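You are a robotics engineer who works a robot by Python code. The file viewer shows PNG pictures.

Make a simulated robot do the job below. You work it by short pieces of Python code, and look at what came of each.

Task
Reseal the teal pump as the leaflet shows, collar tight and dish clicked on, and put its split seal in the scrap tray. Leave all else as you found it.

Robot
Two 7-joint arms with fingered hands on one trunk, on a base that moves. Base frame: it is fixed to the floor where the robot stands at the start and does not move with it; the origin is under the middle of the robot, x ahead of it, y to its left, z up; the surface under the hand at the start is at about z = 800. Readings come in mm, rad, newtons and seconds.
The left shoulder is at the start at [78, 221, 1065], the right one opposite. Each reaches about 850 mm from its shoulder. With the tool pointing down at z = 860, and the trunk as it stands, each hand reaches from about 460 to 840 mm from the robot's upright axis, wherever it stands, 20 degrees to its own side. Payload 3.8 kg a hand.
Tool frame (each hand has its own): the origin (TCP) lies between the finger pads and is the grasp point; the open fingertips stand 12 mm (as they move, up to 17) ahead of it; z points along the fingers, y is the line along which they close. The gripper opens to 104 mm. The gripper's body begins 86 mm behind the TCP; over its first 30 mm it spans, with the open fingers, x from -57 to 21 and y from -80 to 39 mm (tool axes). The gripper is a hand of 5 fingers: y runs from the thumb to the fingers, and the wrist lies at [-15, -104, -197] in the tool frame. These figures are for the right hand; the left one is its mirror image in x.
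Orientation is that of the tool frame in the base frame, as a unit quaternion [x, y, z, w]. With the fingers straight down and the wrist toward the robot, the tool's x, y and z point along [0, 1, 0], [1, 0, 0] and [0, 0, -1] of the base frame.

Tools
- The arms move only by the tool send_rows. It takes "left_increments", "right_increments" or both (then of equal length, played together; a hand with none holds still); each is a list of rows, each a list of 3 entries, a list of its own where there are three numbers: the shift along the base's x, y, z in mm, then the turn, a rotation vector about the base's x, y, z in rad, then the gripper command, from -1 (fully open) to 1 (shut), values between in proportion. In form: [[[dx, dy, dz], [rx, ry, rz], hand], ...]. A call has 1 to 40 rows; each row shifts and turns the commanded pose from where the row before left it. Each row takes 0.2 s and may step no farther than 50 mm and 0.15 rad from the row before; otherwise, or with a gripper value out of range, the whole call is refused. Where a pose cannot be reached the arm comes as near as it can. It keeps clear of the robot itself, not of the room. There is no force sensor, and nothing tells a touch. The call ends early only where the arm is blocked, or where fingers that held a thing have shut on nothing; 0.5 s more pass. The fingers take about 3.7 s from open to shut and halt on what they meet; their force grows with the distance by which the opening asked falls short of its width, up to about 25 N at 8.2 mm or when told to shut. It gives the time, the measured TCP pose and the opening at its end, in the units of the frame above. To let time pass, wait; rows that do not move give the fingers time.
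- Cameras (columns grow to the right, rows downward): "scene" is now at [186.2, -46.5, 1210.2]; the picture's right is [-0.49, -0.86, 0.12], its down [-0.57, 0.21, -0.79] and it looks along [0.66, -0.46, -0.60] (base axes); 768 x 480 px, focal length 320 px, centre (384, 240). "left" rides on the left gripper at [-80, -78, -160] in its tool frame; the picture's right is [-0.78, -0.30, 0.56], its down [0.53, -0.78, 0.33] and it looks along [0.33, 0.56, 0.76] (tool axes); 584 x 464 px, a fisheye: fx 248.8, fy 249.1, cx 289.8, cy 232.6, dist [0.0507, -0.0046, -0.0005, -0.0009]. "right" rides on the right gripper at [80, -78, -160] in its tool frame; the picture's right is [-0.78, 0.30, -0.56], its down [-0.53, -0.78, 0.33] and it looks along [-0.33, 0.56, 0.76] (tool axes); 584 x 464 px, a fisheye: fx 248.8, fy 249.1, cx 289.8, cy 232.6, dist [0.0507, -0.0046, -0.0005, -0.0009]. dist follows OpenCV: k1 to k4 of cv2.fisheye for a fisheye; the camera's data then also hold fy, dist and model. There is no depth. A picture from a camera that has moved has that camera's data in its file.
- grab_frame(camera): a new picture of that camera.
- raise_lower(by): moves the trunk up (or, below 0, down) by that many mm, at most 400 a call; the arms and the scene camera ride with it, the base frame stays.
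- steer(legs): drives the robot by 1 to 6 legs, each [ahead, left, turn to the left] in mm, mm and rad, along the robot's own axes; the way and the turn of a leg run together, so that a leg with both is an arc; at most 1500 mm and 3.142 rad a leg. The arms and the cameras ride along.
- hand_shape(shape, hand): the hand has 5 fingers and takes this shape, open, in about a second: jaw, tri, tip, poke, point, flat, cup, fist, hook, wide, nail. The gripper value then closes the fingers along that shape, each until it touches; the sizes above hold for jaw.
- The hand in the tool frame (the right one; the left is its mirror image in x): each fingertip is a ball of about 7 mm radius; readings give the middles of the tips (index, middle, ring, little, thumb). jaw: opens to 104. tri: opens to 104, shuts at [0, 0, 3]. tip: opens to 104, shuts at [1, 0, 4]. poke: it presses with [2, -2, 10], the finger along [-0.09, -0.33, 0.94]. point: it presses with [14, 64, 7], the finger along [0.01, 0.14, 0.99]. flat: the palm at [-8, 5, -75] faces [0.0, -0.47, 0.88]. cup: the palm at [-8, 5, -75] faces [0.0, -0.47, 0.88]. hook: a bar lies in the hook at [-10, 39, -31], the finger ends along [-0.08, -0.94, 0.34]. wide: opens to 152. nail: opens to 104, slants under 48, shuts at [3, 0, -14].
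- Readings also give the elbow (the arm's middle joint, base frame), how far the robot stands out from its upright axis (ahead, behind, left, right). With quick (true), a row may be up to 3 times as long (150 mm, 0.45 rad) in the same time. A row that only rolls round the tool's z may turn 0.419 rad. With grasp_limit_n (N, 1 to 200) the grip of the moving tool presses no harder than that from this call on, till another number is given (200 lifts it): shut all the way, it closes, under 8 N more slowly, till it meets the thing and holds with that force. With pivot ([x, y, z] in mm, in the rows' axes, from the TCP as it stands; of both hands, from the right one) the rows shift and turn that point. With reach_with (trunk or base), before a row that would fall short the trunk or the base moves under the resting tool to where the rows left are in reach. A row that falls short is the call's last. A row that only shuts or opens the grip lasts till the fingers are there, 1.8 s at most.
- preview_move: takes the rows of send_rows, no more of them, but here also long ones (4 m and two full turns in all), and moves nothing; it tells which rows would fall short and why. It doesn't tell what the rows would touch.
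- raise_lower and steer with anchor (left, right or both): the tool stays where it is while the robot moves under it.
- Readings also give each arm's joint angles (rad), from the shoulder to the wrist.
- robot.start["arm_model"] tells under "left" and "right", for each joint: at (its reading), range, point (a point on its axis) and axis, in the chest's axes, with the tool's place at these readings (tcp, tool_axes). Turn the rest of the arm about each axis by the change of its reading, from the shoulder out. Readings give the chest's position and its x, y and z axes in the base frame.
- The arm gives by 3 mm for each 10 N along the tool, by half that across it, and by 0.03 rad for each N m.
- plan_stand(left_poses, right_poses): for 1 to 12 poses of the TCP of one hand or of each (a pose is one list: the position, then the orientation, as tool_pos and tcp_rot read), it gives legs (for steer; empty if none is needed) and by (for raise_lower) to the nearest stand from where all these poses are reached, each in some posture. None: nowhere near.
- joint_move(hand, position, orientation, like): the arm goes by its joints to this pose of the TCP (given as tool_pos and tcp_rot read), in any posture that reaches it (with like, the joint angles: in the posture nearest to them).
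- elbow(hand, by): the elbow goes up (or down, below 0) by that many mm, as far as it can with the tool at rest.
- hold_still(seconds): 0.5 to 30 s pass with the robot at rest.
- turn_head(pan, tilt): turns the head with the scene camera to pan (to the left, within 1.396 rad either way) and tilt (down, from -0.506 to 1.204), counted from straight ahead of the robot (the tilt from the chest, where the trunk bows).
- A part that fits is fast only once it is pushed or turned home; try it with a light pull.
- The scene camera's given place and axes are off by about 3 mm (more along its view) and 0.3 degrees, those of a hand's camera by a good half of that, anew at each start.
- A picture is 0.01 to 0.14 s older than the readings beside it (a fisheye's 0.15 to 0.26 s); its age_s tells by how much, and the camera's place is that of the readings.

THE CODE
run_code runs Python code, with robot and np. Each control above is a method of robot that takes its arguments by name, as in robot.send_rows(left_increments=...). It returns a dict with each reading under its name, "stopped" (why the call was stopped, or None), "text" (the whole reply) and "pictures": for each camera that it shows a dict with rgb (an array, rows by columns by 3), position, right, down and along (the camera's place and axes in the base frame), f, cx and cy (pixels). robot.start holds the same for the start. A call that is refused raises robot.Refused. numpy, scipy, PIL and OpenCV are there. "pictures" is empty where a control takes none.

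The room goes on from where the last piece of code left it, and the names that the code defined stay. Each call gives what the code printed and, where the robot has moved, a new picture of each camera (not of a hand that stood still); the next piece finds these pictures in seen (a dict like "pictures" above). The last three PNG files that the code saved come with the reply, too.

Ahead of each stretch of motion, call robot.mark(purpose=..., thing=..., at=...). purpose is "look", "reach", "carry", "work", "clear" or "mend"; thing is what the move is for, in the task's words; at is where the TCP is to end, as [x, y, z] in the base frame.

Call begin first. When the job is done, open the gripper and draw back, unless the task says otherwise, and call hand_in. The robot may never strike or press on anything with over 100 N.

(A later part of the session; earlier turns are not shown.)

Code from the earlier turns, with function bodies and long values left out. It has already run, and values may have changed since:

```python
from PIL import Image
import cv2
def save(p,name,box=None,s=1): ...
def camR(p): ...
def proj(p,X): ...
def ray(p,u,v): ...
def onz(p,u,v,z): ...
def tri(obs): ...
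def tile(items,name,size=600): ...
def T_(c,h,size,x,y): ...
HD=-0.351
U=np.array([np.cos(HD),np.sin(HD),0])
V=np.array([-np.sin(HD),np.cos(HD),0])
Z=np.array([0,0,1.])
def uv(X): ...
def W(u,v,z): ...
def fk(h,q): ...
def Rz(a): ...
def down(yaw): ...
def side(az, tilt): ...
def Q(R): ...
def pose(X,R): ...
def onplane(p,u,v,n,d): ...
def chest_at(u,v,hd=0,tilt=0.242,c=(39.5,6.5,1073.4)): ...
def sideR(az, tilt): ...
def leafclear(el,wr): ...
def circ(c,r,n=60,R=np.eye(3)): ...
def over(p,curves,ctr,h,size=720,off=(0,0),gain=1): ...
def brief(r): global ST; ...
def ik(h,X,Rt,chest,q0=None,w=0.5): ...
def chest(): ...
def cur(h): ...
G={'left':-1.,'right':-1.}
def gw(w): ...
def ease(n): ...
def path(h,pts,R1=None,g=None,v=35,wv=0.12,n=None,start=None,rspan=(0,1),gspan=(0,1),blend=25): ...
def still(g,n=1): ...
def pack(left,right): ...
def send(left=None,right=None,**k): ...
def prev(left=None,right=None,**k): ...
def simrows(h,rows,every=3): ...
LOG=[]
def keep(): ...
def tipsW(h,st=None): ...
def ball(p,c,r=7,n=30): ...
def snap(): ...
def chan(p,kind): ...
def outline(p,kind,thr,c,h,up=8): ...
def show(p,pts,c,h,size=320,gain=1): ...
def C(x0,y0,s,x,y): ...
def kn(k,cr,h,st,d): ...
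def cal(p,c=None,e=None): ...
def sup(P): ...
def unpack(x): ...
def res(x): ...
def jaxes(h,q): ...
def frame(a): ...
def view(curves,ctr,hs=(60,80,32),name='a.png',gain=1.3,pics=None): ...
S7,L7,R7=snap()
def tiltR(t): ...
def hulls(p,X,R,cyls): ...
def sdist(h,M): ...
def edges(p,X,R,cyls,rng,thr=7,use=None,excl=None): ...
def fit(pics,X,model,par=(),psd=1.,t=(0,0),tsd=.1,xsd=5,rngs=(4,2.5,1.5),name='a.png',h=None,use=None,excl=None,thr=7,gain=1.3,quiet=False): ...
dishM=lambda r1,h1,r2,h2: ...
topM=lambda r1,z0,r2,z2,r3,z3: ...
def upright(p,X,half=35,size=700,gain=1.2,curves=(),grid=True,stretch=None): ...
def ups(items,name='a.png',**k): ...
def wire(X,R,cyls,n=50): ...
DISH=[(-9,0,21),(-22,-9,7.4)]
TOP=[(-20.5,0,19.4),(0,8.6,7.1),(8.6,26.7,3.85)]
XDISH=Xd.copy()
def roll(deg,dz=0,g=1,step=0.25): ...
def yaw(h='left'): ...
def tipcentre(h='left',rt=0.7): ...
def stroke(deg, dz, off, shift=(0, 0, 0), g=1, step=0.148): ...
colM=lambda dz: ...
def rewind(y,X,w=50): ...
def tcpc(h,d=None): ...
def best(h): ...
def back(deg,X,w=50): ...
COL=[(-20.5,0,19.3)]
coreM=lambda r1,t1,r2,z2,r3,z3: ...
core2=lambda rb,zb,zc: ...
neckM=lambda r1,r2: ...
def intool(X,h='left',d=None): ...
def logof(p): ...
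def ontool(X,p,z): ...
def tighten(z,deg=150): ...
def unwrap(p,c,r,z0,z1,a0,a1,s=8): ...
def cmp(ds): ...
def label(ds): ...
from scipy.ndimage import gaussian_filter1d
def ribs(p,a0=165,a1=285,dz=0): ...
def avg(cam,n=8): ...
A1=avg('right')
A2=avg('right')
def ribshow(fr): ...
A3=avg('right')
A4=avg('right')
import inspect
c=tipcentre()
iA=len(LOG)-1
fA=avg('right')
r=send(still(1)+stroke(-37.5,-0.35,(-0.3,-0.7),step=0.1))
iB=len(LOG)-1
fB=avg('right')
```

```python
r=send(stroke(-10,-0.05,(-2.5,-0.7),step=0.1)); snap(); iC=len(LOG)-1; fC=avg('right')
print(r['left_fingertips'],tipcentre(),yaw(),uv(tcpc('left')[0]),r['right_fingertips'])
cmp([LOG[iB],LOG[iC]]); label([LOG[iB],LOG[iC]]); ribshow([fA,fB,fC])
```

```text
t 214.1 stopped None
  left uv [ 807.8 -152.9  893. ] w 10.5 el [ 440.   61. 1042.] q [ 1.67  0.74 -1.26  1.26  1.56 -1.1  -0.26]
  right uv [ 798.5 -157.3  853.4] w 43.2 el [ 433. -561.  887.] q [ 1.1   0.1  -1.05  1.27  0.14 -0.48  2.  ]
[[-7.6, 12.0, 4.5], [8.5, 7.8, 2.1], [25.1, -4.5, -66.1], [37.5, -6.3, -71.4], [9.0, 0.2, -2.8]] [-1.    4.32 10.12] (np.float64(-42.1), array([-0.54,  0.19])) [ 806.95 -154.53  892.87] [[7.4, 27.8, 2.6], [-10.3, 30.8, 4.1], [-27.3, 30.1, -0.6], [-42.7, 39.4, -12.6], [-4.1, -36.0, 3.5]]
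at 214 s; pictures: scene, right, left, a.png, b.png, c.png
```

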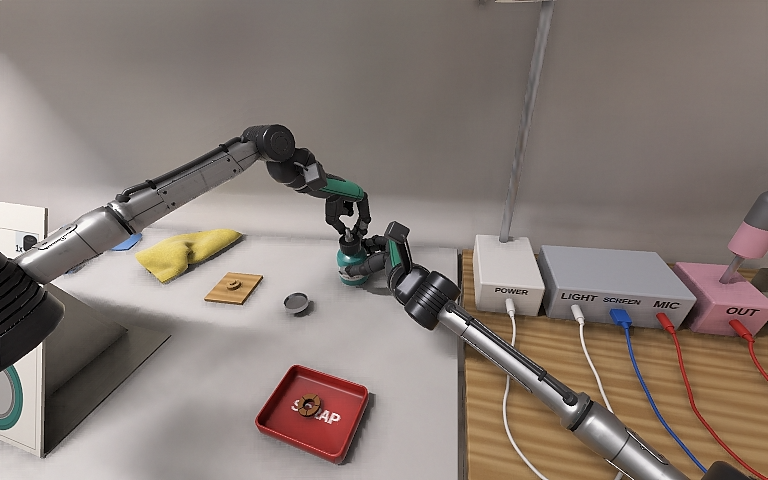

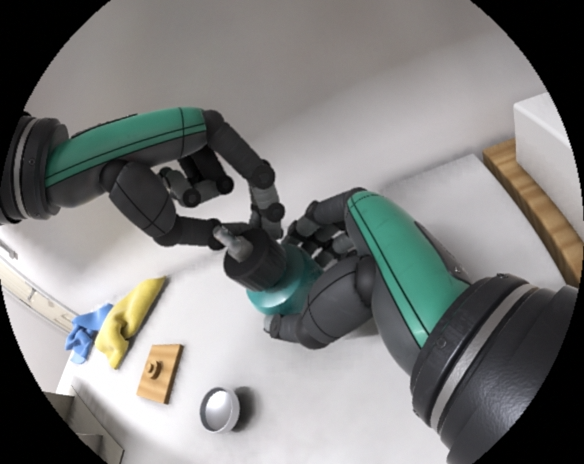

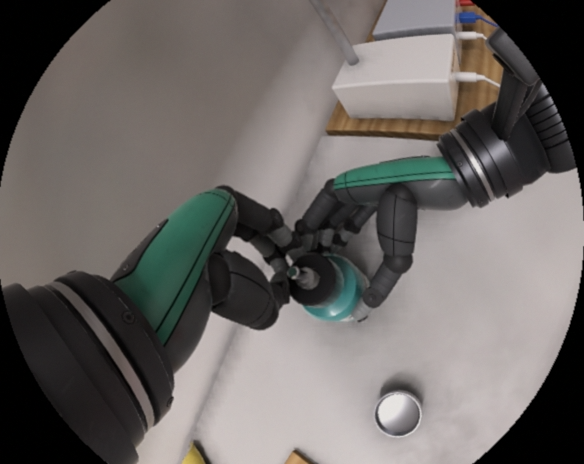

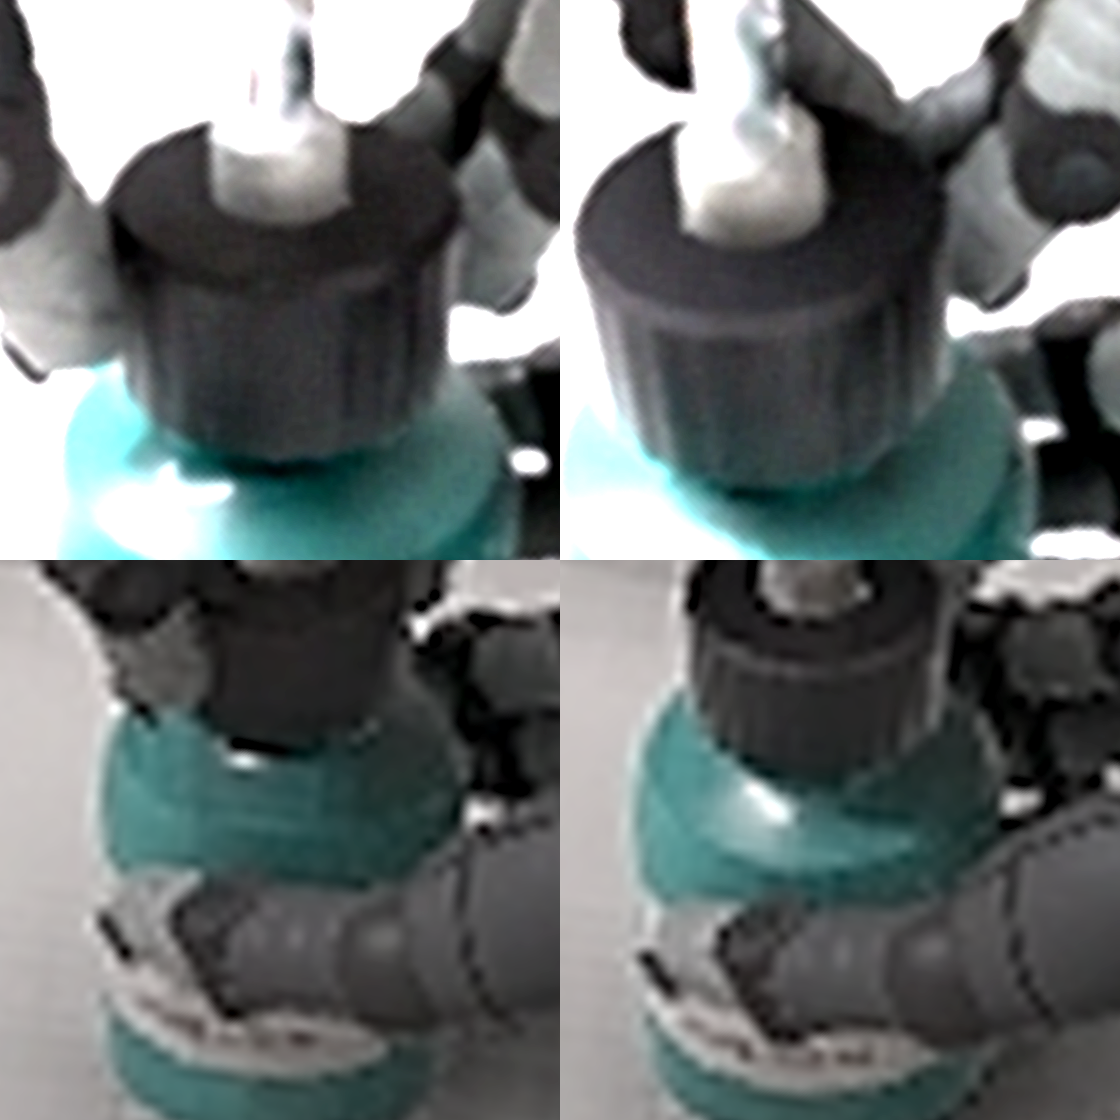

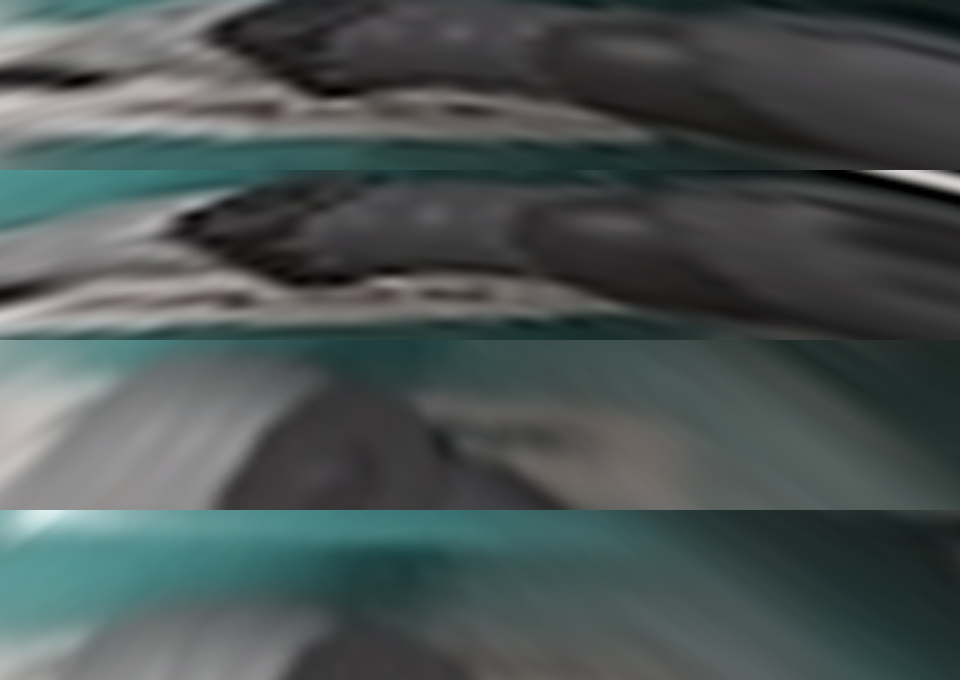

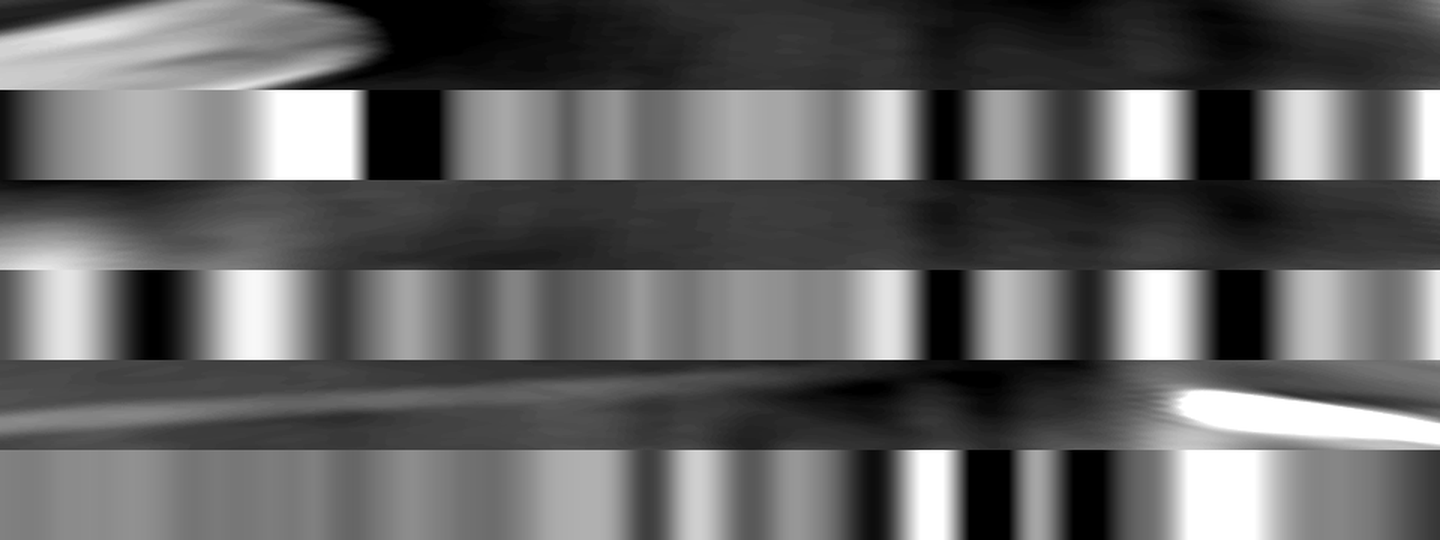

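```python
for i,d in enumerate(LOG):
    st=d['st']
    if 'left_fingertips' in st and i>=8:
        T=np.array(st['left_fingertips'])[[0,1,4]]
        X,R=tcpc('left',d)
        if abs(uv(X)[0]-803)<8 and uv(X)[2]<910:
            print(i,round(st.get('time',0),1) if 'time' in st else '',uv(X).round(1),round(np.degrees(np.arctan2(R[:,1]@V,R[:,1]@U)),1),T[:,:2].tolist(),np.array(st['right_fingertips'])[[0,1,4]].tolist())
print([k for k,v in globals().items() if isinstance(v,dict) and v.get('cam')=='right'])
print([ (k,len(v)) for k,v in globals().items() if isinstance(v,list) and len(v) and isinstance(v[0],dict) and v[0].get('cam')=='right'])
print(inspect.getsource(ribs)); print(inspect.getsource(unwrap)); print(COL,TOP,DISH)
```

```text
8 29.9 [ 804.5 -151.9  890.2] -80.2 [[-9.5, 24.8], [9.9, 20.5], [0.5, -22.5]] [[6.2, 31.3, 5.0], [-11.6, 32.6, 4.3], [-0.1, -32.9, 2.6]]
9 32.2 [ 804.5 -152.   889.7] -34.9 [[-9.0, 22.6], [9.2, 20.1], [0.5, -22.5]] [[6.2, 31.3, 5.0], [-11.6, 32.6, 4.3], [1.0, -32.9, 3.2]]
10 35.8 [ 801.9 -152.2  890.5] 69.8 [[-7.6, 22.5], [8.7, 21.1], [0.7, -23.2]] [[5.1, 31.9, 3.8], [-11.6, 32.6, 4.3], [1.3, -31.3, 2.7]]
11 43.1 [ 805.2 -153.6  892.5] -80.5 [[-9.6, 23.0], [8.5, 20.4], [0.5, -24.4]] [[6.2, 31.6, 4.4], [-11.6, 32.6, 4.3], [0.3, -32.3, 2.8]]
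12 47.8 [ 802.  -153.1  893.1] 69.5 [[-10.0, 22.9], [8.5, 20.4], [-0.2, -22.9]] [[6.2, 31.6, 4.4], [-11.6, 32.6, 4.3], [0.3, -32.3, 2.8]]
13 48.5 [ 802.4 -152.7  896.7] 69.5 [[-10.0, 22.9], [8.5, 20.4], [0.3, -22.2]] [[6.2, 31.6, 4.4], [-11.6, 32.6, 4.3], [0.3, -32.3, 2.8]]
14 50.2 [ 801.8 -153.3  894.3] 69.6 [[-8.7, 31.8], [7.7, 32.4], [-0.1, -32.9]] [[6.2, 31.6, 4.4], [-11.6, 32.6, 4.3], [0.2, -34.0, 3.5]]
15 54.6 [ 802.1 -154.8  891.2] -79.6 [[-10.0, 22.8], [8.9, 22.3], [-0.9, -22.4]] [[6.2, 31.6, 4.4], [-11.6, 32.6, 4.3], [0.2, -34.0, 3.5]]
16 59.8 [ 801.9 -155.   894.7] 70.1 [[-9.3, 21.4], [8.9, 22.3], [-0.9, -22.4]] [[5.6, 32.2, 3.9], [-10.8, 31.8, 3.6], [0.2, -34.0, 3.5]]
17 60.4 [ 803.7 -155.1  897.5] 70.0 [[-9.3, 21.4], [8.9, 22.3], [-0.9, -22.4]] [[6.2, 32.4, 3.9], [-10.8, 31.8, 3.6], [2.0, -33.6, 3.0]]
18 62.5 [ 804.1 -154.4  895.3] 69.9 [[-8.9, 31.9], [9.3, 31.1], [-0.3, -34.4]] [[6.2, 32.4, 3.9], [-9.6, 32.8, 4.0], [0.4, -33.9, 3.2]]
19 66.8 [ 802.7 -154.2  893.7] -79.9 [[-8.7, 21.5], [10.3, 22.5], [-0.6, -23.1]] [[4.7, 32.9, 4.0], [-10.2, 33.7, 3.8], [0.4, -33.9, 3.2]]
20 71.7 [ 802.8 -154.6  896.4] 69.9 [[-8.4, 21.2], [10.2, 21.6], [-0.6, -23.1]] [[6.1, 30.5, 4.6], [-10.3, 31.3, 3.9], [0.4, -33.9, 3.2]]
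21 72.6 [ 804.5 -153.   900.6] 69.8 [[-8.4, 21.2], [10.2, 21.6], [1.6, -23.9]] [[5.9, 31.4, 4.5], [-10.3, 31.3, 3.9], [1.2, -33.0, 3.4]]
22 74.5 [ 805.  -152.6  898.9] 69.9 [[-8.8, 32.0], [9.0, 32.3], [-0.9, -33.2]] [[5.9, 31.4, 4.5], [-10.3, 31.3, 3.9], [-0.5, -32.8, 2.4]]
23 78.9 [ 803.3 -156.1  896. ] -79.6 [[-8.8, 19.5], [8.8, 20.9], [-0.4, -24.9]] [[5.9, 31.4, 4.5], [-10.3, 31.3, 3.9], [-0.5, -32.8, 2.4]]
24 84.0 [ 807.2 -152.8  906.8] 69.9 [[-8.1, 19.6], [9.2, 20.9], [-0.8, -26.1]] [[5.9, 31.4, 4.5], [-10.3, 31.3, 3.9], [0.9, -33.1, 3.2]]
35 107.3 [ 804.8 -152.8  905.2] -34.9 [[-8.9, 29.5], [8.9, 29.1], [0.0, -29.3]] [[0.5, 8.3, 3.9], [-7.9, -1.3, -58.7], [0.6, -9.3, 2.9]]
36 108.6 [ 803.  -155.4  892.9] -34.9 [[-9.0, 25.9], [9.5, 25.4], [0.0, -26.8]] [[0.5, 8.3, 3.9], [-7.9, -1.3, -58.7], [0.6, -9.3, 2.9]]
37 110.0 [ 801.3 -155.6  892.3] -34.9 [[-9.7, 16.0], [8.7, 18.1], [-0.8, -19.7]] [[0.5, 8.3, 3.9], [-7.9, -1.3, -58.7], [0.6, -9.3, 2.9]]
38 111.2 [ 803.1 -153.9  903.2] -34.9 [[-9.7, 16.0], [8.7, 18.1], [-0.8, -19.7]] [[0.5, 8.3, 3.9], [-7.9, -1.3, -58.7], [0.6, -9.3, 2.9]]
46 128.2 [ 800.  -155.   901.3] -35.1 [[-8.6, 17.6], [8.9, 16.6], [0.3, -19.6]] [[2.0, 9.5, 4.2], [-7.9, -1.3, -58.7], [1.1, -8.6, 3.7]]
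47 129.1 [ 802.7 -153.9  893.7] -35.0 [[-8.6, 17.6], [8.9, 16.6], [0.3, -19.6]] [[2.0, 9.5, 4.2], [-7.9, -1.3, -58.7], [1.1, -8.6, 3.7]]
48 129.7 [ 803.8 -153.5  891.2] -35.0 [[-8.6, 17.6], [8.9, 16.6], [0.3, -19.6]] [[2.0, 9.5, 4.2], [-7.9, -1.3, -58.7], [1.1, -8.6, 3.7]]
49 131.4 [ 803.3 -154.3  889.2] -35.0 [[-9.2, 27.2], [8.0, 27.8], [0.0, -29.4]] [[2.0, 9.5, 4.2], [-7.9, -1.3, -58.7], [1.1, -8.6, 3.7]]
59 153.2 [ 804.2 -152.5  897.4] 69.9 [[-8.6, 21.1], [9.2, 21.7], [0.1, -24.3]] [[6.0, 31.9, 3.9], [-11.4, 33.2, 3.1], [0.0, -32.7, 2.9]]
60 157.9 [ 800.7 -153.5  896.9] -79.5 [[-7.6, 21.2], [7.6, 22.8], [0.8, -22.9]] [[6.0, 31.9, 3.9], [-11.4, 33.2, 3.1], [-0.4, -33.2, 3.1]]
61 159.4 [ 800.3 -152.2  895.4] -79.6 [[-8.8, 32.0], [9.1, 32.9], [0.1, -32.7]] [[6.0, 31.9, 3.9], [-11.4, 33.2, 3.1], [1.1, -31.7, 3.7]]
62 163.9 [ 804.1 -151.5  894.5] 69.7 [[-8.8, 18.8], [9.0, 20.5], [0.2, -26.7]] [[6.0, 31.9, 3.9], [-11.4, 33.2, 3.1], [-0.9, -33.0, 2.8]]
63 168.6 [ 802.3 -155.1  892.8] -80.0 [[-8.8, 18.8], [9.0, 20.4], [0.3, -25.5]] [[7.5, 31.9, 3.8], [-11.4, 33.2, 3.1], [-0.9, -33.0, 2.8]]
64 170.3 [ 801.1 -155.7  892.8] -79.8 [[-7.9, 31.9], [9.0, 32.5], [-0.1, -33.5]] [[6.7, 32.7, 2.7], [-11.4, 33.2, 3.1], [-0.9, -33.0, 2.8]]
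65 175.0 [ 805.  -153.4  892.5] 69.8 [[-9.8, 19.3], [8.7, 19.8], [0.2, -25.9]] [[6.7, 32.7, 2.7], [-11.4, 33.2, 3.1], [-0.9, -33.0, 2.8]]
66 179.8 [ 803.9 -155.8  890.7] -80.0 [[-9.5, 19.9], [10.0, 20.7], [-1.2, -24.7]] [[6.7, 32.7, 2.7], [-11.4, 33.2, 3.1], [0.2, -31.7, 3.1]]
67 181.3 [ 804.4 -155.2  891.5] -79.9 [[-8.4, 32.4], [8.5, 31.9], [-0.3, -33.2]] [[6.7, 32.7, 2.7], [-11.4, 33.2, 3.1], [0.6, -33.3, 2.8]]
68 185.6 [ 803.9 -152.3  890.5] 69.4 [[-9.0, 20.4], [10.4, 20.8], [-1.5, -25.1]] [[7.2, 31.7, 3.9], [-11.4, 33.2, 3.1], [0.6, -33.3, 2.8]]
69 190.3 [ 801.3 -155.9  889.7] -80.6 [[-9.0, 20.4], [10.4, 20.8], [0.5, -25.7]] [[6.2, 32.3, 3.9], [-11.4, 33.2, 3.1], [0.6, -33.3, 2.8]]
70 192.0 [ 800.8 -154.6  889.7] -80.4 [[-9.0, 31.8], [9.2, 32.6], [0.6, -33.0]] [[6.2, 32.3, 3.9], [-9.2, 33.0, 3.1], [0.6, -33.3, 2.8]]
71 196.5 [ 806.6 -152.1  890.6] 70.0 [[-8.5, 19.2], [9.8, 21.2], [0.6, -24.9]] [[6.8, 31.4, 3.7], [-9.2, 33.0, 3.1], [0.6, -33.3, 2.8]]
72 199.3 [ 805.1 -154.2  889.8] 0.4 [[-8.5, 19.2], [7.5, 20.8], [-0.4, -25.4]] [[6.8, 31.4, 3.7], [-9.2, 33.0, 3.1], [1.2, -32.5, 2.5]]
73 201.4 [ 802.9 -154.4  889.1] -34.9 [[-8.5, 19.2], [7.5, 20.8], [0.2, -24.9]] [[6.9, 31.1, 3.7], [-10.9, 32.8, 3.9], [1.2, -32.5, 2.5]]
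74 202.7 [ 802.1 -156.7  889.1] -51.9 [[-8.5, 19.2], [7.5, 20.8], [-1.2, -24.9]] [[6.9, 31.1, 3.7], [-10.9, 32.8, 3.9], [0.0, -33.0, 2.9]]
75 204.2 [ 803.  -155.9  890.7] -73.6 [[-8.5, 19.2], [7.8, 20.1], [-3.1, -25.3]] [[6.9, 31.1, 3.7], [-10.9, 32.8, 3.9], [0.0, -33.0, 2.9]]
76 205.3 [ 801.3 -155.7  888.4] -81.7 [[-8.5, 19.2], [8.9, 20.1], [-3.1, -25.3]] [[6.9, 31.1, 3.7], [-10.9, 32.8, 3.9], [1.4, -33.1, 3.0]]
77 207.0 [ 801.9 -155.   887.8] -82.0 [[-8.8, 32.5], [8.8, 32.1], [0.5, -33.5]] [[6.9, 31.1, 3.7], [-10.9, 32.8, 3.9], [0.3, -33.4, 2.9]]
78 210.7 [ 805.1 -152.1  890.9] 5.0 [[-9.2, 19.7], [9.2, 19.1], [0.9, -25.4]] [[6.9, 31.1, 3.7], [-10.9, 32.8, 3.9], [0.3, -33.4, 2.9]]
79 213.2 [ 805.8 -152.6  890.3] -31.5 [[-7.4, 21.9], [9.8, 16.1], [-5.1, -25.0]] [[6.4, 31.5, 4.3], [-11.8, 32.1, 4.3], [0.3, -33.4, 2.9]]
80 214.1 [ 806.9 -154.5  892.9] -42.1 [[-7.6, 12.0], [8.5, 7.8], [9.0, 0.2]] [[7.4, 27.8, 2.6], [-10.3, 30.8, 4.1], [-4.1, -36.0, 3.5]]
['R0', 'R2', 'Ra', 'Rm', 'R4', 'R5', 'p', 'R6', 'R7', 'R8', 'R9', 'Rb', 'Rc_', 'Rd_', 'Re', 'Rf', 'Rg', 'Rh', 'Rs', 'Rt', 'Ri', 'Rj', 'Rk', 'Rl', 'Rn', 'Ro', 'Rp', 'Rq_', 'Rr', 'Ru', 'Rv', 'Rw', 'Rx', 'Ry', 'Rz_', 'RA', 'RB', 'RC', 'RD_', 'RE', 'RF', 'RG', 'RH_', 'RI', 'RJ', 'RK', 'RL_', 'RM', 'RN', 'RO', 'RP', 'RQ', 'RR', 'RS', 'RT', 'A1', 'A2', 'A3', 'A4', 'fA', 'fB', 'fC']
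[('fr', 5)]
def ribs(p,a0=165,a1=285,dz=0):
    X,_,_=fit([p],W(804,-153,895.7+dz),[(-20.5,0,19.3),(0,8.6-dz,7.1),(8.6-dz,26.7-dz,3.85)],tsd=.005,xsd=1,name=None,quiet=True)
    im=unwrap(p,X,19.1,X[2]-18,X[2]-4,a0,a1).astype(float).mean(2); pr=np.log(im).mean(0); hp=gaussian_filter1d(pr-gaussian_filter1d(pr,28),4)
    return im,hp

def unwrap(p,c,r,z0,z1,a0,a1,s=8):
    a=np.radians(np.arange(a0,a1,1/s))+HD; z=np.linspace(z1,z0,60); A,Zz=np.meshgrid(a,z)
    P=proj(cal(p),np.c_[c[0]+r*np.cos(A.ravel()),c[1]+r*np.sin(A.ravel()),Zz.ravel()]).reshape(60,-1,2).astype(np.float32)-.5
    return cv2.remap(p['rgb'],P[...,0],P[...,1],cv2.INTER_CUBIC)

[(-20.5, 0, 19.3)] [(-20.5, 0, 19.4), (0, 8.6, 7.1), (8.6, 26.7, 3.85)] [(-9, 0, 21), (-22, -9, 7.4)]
at 214 s; pictures: none, as the robot has not moved
```

```python
fC=avg('right',16)
XC_,RC2,_=fit([fC,LOG[iC]['scene'],LOG[iC]['left']],W(792,-154,895),TOP,t=(-0.1,0),tsd=.1,xsd=4,name='a.png')
def ribs2(p,X,R,a0=150,a1=300):
    a=np.radians(np.arange(a0,a1,1/8))+HD; z=np.linspace(-4,-18,60); A,Zz=np.meshgrid(a,z)
    P=np.c_[19.1*np.cos(A.ravel()),19.1*np.sin(A.ravel()),Zz.ravel()]@R.T+X
    P=proj(cal(p),P).reshape(60,-1,2).astype(np.float32)-.5
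    im=cv2.remap(p['rgb'],P[...,0],P[...,1],cv2.INTER_CUBIC).astype(float).mean(2); pr=np.log(im).mean(0); hp=gaussian_filter1d(pr-gaussian_filter1d(pr,28),4)
    return im,hp
out=[]
for p in [R7,A1,A2,A3,A4,LOG[77]['right'],fA,fB,fC]:
    if p is fC:
        X,R,_=fit([p],XC_,TOP,t=tuple(uv(RC2[:,2])[:2]),tsd=.005,xsd=1,name=None)
    else:
        X,R,_=fit([p],W(804,-153,895.7),TOP if p is not R7 else COL,tsd=.005,xsd=1,name=None)
    im,hp=ribs2(p,X,R); out+=[np.clip((im[::2]-20)*4,0,255),np.tile(np.clip(128+hp*2500,0,255),(40,1)),np.zeros((4,len(hp)))]
Image.fromarray(np.vstack(out).astype(np.uint8)).save('c.png')
```

```text
fit uv [ 790.19 -155.39  898.28] +- [0.12 0.09 0.12] tilt deg [-7.79 -1.38] +- [0.3  0.33] par [-0.01  0.    0.09]
fit uv [ 805.04 -153.65  896.69] +- [0.44 0.42 0.38] tilt deg [-0.09 -0.15] +- [0.26 0.26] par [0.07]
fit uv [ 804.65 -151.26  896.44] +- [0.39 0.36 0.3 ] tilt deg [-0.44  0.09] +- [0.22 0.21] par [-0.19]
fit uv [ 804.07 -151.88  896.27] +- [0.38 0.36 0.3 ] tilt deg [-0.42  0.02] +- [0.21 0.21] par [-0.1]
fit uv [ 804.1  -151.7   895.97] +- [0.41 0.39 0.31] tilt deg [-0.45  0.01] +- [0.22 0.21] par [-0.04]
fit uv [ 805.55 -153.3   897.27] +- [0.37 0.35 0.3 ] tilt deg [-0.58  0.1 ] +- [0.21 0.21] par [-0.08]
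fit uv [ 804.69 -153.54  895.47] +- [0.38 0.35 0.31] tilt deg [-0.6   0.14] +- [0.21 0.21] par [-0.04]
fit uv [ 804.72 -153.58  895.11] +- [0.38 0.34 0.31] tilt deg [-0.12 -0.18] +- [0.23 0.21] par [0.19]
fit uv [ 804.27 -154.42  893.73] +- [0.41 0.37 0.33] tilt deg [-0.37 -0.06] +- [0.23 0.21] par [0.03]
fit uv [ 790.73 -155.    897.95] +- [0.37 0.37 0.32] tilt deg [-7.78 -1.58] +- [0.21 0.21] par [0.15]
at 214 s; pictures: a.png, c.png
```

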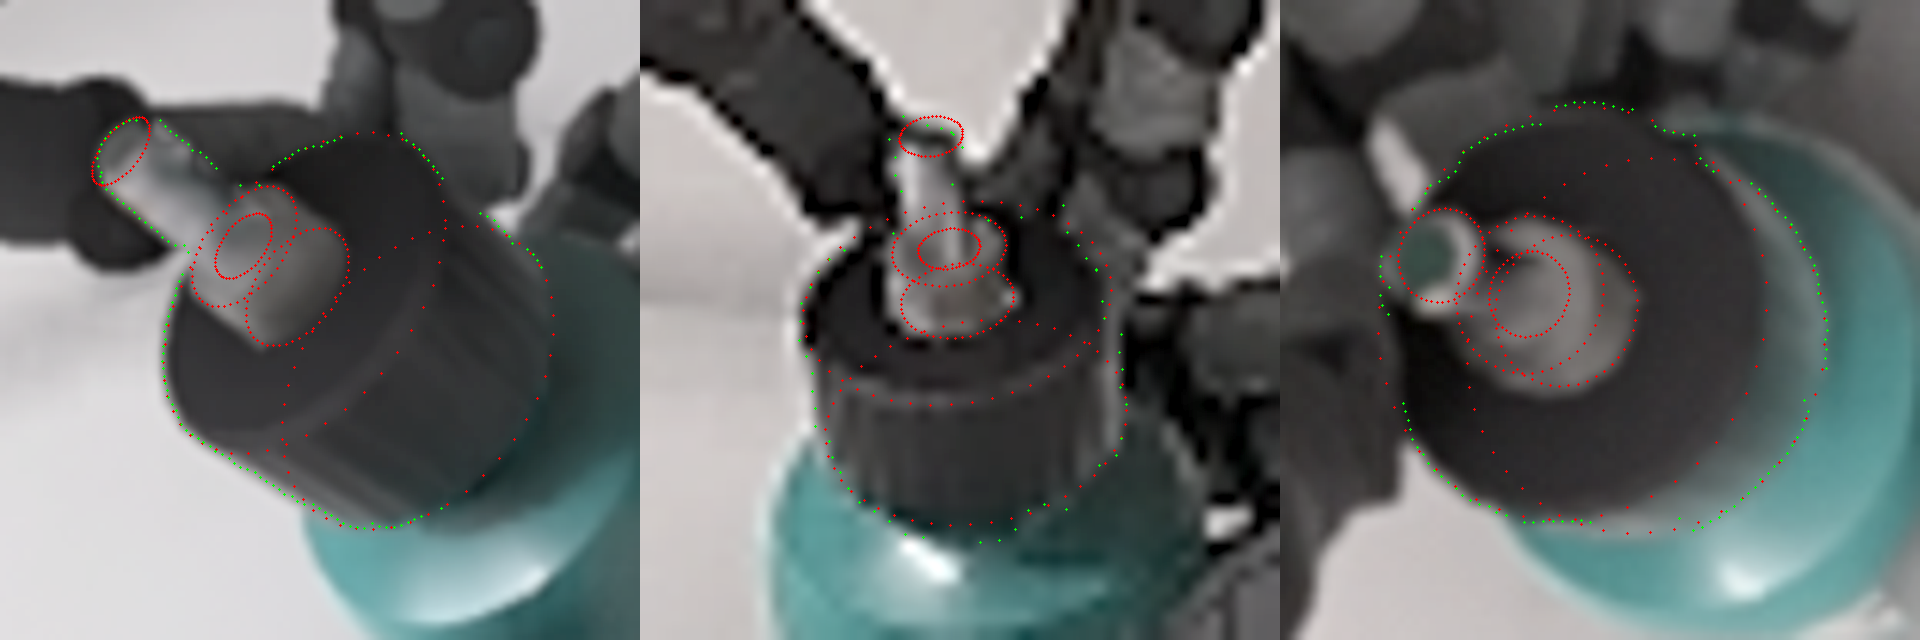

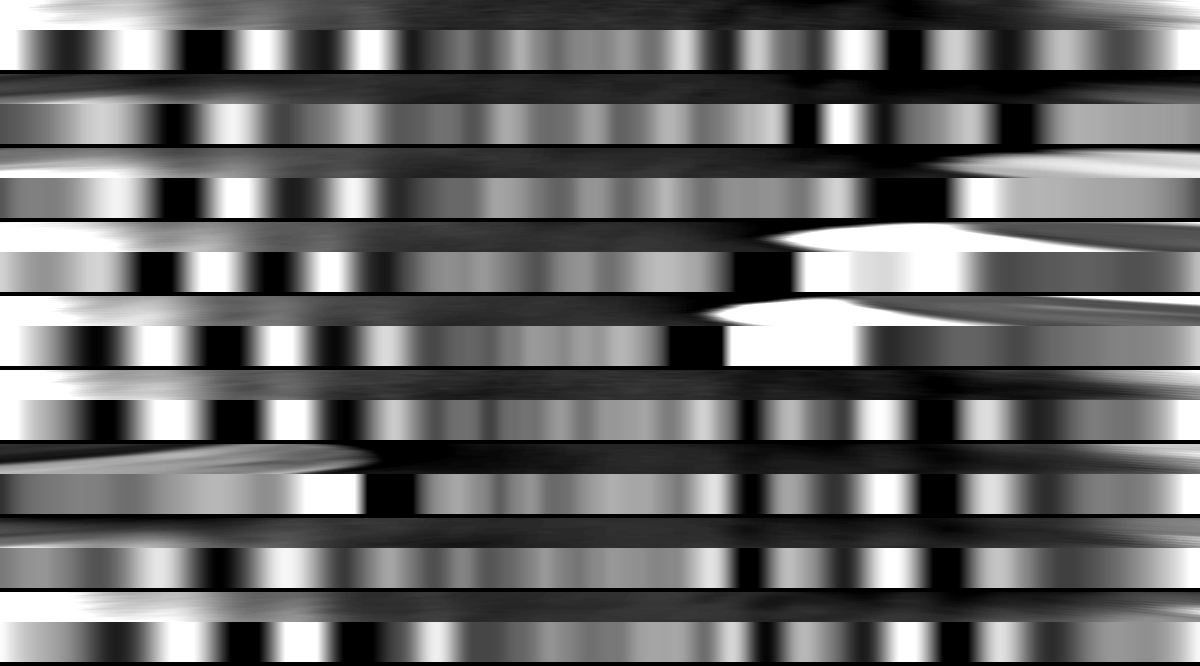

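```python
X0=W(805.3,-152.5,889.7); R0c=cur('left')[1]
rows1=path('left',[X0+W(24,13,3)-W(0,0,0)],v=6,start=(X0,R0c))
X1=X0+W(24,13,3)-W(0,0,0)
# one flowing path: slow sideways release, then up and over to the dish
rows=path('left',[X1,W(829,-139,952),W(745,-100,952),W(700.3,-72.1,862)],down(-20),g=gw(56),v=22,start=(X0,R0c),rspan=(.3,.9),gspan=(.05,.3),blend=14)
print(len(rows),[np.round(uv(X0+np.sum([a[0] for a in rows[:i+1]],0)),0).tolist() for i in range(len(rows))])
prev(rows,None)
```

```text
15 [[809.0, -150.0, 890.0], [820.0, -144.0, 892.0], [829.0, -139.0, 909.0], [829.0, -139.0, 930.0], [824.0, -137.0, 950.0], [805.0, -128.0, 952.0], [785.0, -119.0, 952.0], [766.0, -110.0, 952.0], [747.0, -101.0, 949.0], [735.0, -94.0, 933.0], [726.0, -88.0, 914.0], [717.0, -82.0, 895.0], [708.0, -77.0, 877.0], [702.0, -73.0, 866.0], [700.0, -72.0, 862.0]]
every row is in reach
left fingertips at the last pose, as now bent (base frame): [[636.0, -323.0, 857.0], [644.0, -307.0, 859.0], [645.0, -287.0, 927.0], [652.0, -277.0, 932.0], [638.0, -302.0, 865.0]]
at 214 s; pictures: scene
```

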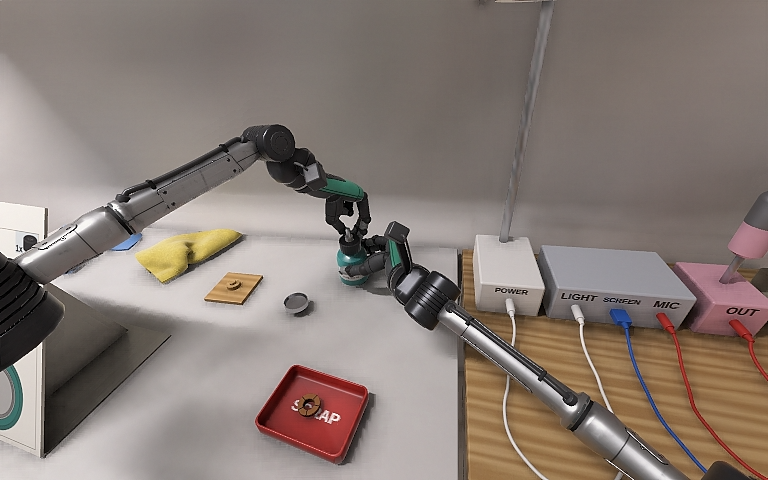

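```python
robot.mark(purpose="mend",thing="collar",at=W(826,-140,952).tolist())
d=lambda u,v,z:(W(u,v,z)-W(0,0,0)).tolist()
steps=[(2,0.3,0),(4,0.7,0),(5,1.5,0),(5,3,0.5),(4.5,4,1),(2.5,2.5,3),(1,1,7),(0,0,12),(0,0,16),(-1,0,14),(-1.5,-.3,7),(-.8,-.2,2)]
gs=[1,gw(20),gw(30),gw(40),gw(50)]+[gw(56)]*7
rows=[[d(*s),[0,0,0],g] for s,g in zip(steps,gs)]
r=send(rows); s_,l_,r_=snap(); iD=len(LOG)-1; fD=avg('right')
print(r['left_fingertips'],r['right_fingertips'],uv(tcpc('left')[0]),uv(tcpc('right')[0]))
XD_,RD2,_=fit([fD,s_,l_],W(801,-154,896),TOP,t=(-0.02,0),tsd=.1,xsd=4,rngs=(6,4,2.5,1.5),name='a.png')
```

```text
t 216.8 stopped None
  left uv [ 825.6 -139.8  951. ] w 55.7 el [ 453.   43. 1068.] q [ 1.78  0.66 -1.24  1.08  1.61 -1.23 -0.34]
  right uv [ 801.  -156.   848.9] w 44.2 el [ 436. -560.  890.] q [ 1.11  0.09 -1.05  1.25  0.16 -0.48  2.  ]
[[-8.8, 34.8, 3.6], [7.6, 35.2, 3.4], [25.6, -7.4, -56.7], [36.9, -7.8, -62.0], [0.8, -36.5, 2.8]] [[5.5, 32.5, 4.5], [-12.6, 32.8, 5.2], [-27.3, 31.0, -0.2], [-42.7, 39.4, -12.6], [0.5, -31.9, 3.7]] [ 824.86 -140.55  950.85] [ 801.56 -158.1   847.9 ]
fit uv [ 803.67 -156.64  895.64] +- [0.13 0.11 0.12] tilt deg [-3.65 -4.52] +- [0.4  0.38] par [ 0.    0.1  -0.12]
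at 217 s; pictures: scene, right, left, a.png
```

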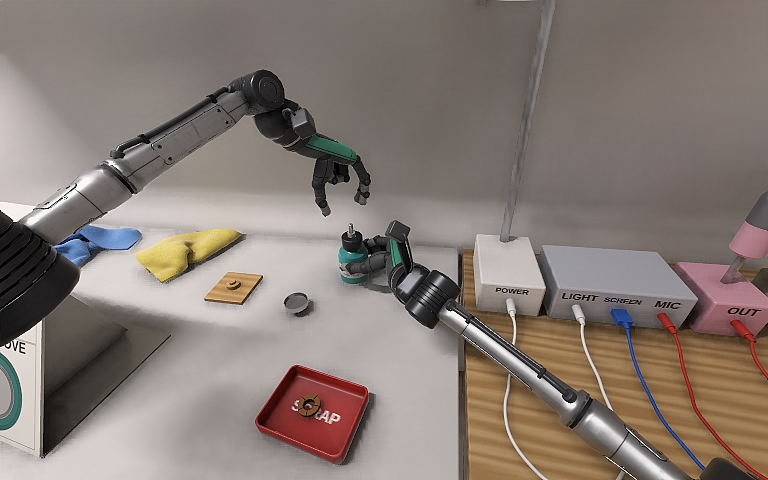

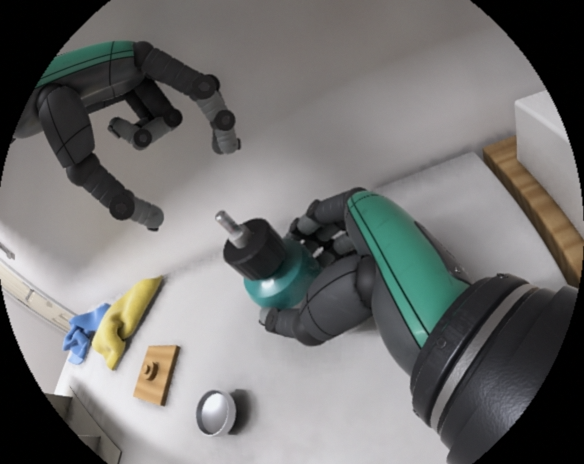

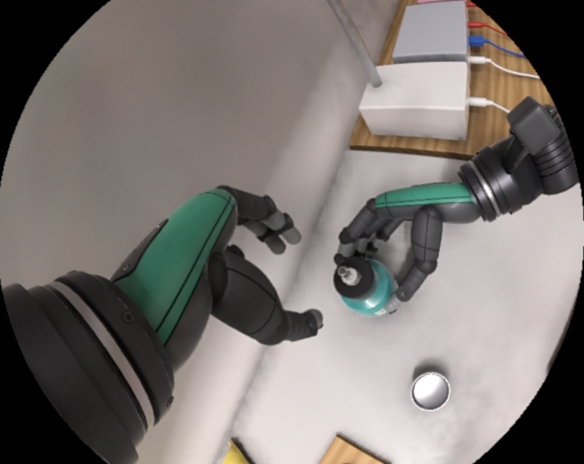

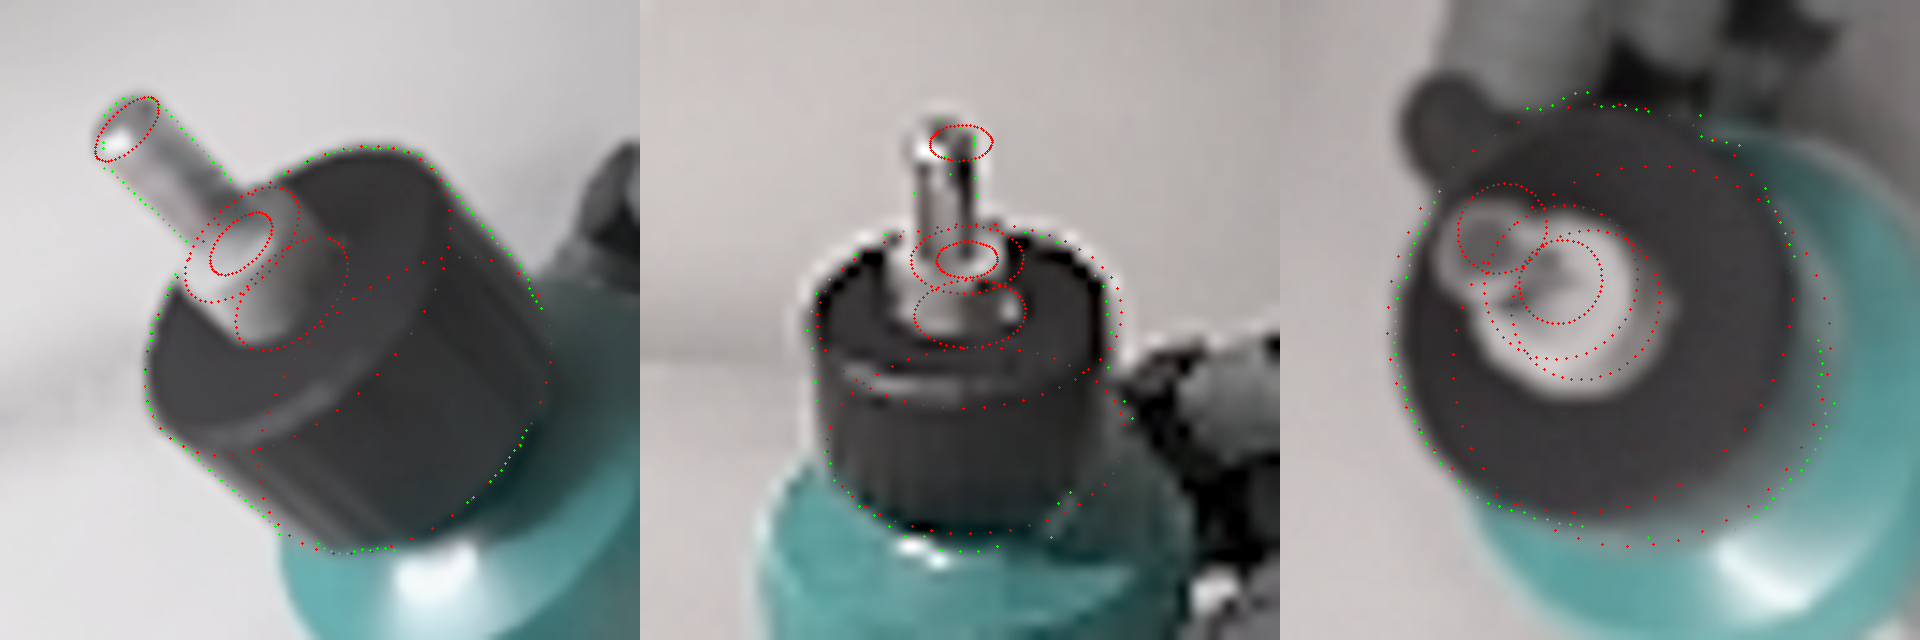

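```python
sD=avg('scene'); lD=avg('left')
Xt=W(804,-154,896)
ups([(fD,Xt),(sD,Xt),(lD,Xt)],'a.png',half=45,size=640,gain=1.2)
for p in (fD,sD,lD): fit([p],Xt,TOP,tsd=.05,xsd=1,name=None,thr=4,rngs=(3,2,1.5))
Xd2,Rd2,_=fit([sD,fD,lD],XDISH,DISH,tsd=.01,thr=3.5,name='b.png')
out=[]
for p in [R7,LOG[77]['right'],fB,fD]:
    X,R,_=fit([p],W(804,-153.5,895.7),TOP if p is not R7 else COL,tsd=.005,xsd=1,name=None,quiet=True)
    im,hp=ribs2(p,X,R); out+=[np.clip((im[::2]-20)*4,0,255),np.tile(np.clip(128+hp*2500,0,255),(40,1)),np.zeros((4,len(hp)))]
Image.fromarray(np.vstack(out).astype(np.uint8)).save('c.png')
```

```text
fit uv [ 803.56 -156.82  896.  ] +- [0.36 0.33 0.3 ] tilt deg [-2.79 -3.48] +- [0.4  0.38] par [0.03]
fit uv [ 804.07 -154.98  895.57] +- [0.81 0.34 0.6 ] tilt deg [-1.67 -1.4 ] +- [1.63 0.97] par [-0.03]
fit uv [ 803.22 -155.97  895.83] +- [0.51 0.17 0.82] tilt deg [ 0.59 -1.31] +- [1.71 1.06] par [0.]
fit uv [699.78 -71.56 817.61] +- [0.1  0.19 0.21] tilt deg [-0.48 -0.03] +- [0.45 0.42] par [ 0.09 -0.04 -0.14]
at 217 s; pictures: a.png, b.png, c.png
```

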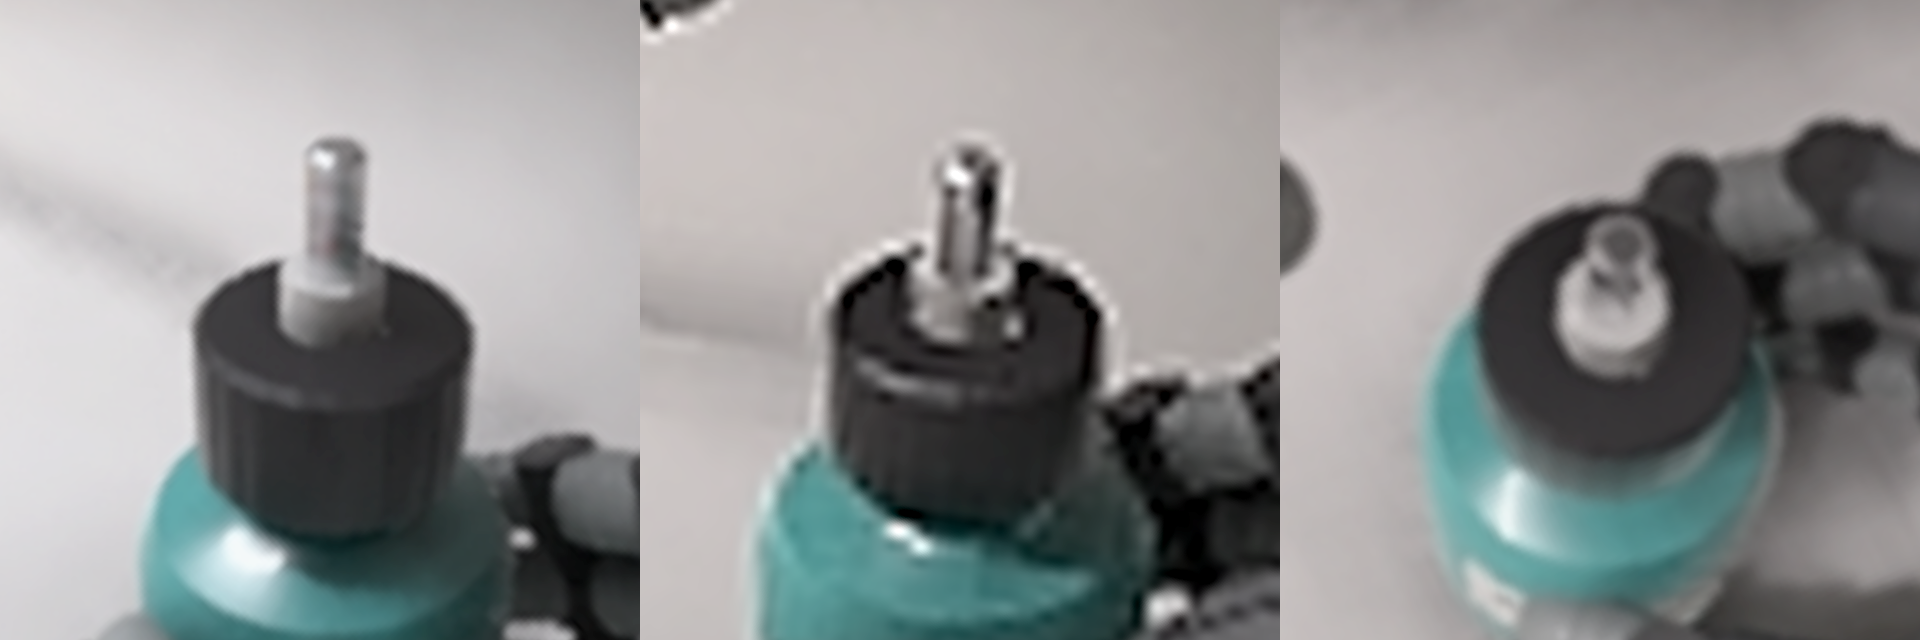

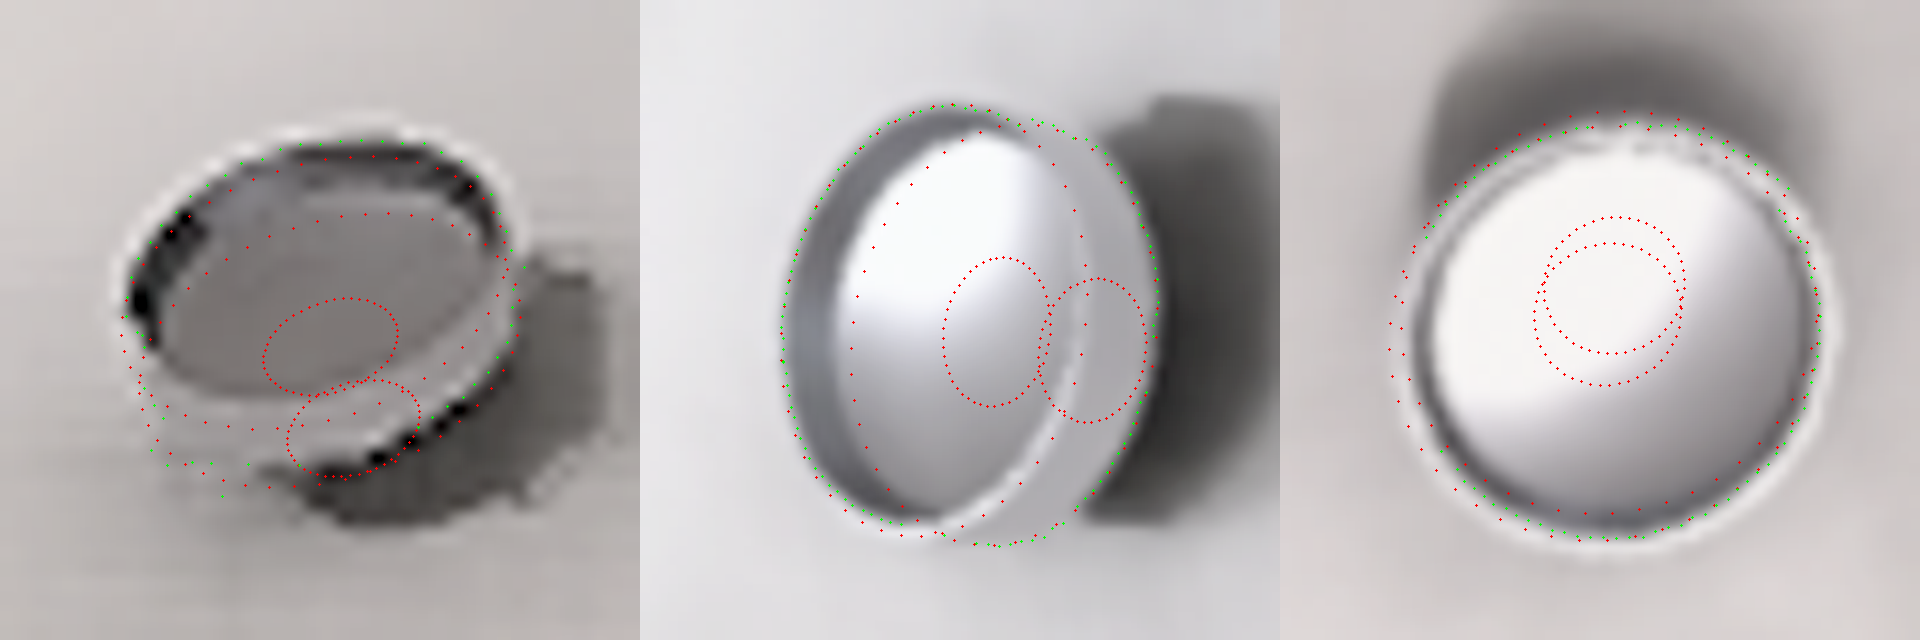

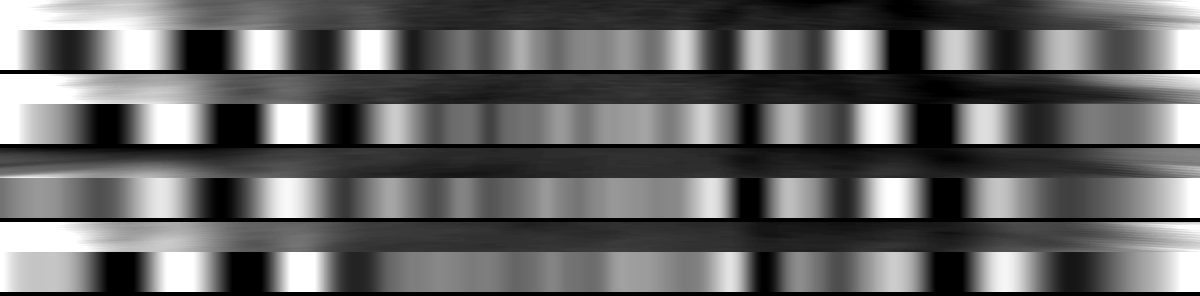

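```python
robot.mark(purpose="reach",thing="dish",at=W(700.3,-72.1,820.5).tolist())
rows=path('left',[W(745,-100,952),W(700.3,-72.1,880),W(700.3,-72.1,842)],down(-20),g=gw(56),v=30,start=(best('left'),cur('left')[1]),rspan=(0.1,.8),blend=30)
simrows('left',rows)
r=send(rows); s_,l_,r_=snap()
print(r['left_fingertips'],uv(tcpc('left')[0]),yaw())
Xd3,_,_=fit([l_],XDISH,DISH,tsd=.005,xsd=1.5,thr=3.5,name='b.png')
print(ontool(Xd3,l_,uv(best('left'))[2]-820.3))
ups([(r_,XDISH+10*Z),(s_,XDISH+10*Z),(l_,XDISH+10*Z)],'a.png',half=55,size=640,gain=1.2);
```

```text
left 0 [ 821. -137.  951.] 0.0 [ 1.78  0.68 -1.24  1.12  1.61 -1.23 -0.33] el [ 452.   45. 1066.] wr [ 754.  -56. 1149.] (138, 119)
left 3 [ 756. -105.  949.] 0.0 [ 1.74  0.98 -1.24  1.54  1.54 -1.2  -0.03] el [ 395.  110. 1061.] wr [ 678.  -35. 1147.] (158, 104)
left 6 [708. -76. 890.] 0.0 [ 1.63  1.21 -1.3   1.85  1.35 -1.07  0.31] el [ 338.  147. 1049.] wr [ 616.  -25. 1088.] (201, 107)
left 9 [701. -72. 842.] 0.0 [ 1.55  1.24 -1.34  1.89  1.27 -0.96  0.36] el [ 327.  151. 1040.] wr [ 608.  -22. 1039.] (205, 101)
t 219.2 stopped None
  left uv [700.6 -72.  841.2] w 55.7 el [ 327.  150. 1042.] q [ 1.55  1.25 -1.34  1.89  1.26 -0.95  0.37]
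  right uv [ 800.9 -156.   849.3] w 44.2 el [ 435. -561.  883.] q [ 1.11  0.09 -1.05  1.26  0.16 -0.48  2.  ]
[[-8.8, 34.8, 3.6], [7.6, 35.2, 3.4], [25.6, -7.4, -56.7], [36.9, -7.8, -62.0], [0.8, -36.5, 2.8]] [699.41 -73.37 842.32] (np.float64(-19.7), array([-0.41,  0.4 ]))
fit uv [698.9  -72.3  818.13] +- [0.49 0.23 0.91] tilt deg [0.09 0.02] +- [0.28 0.28] par [-0.1]
[-0.2  -2.21 21.46]
at 219 s; pictures: scene, left, b.png, a.png
```

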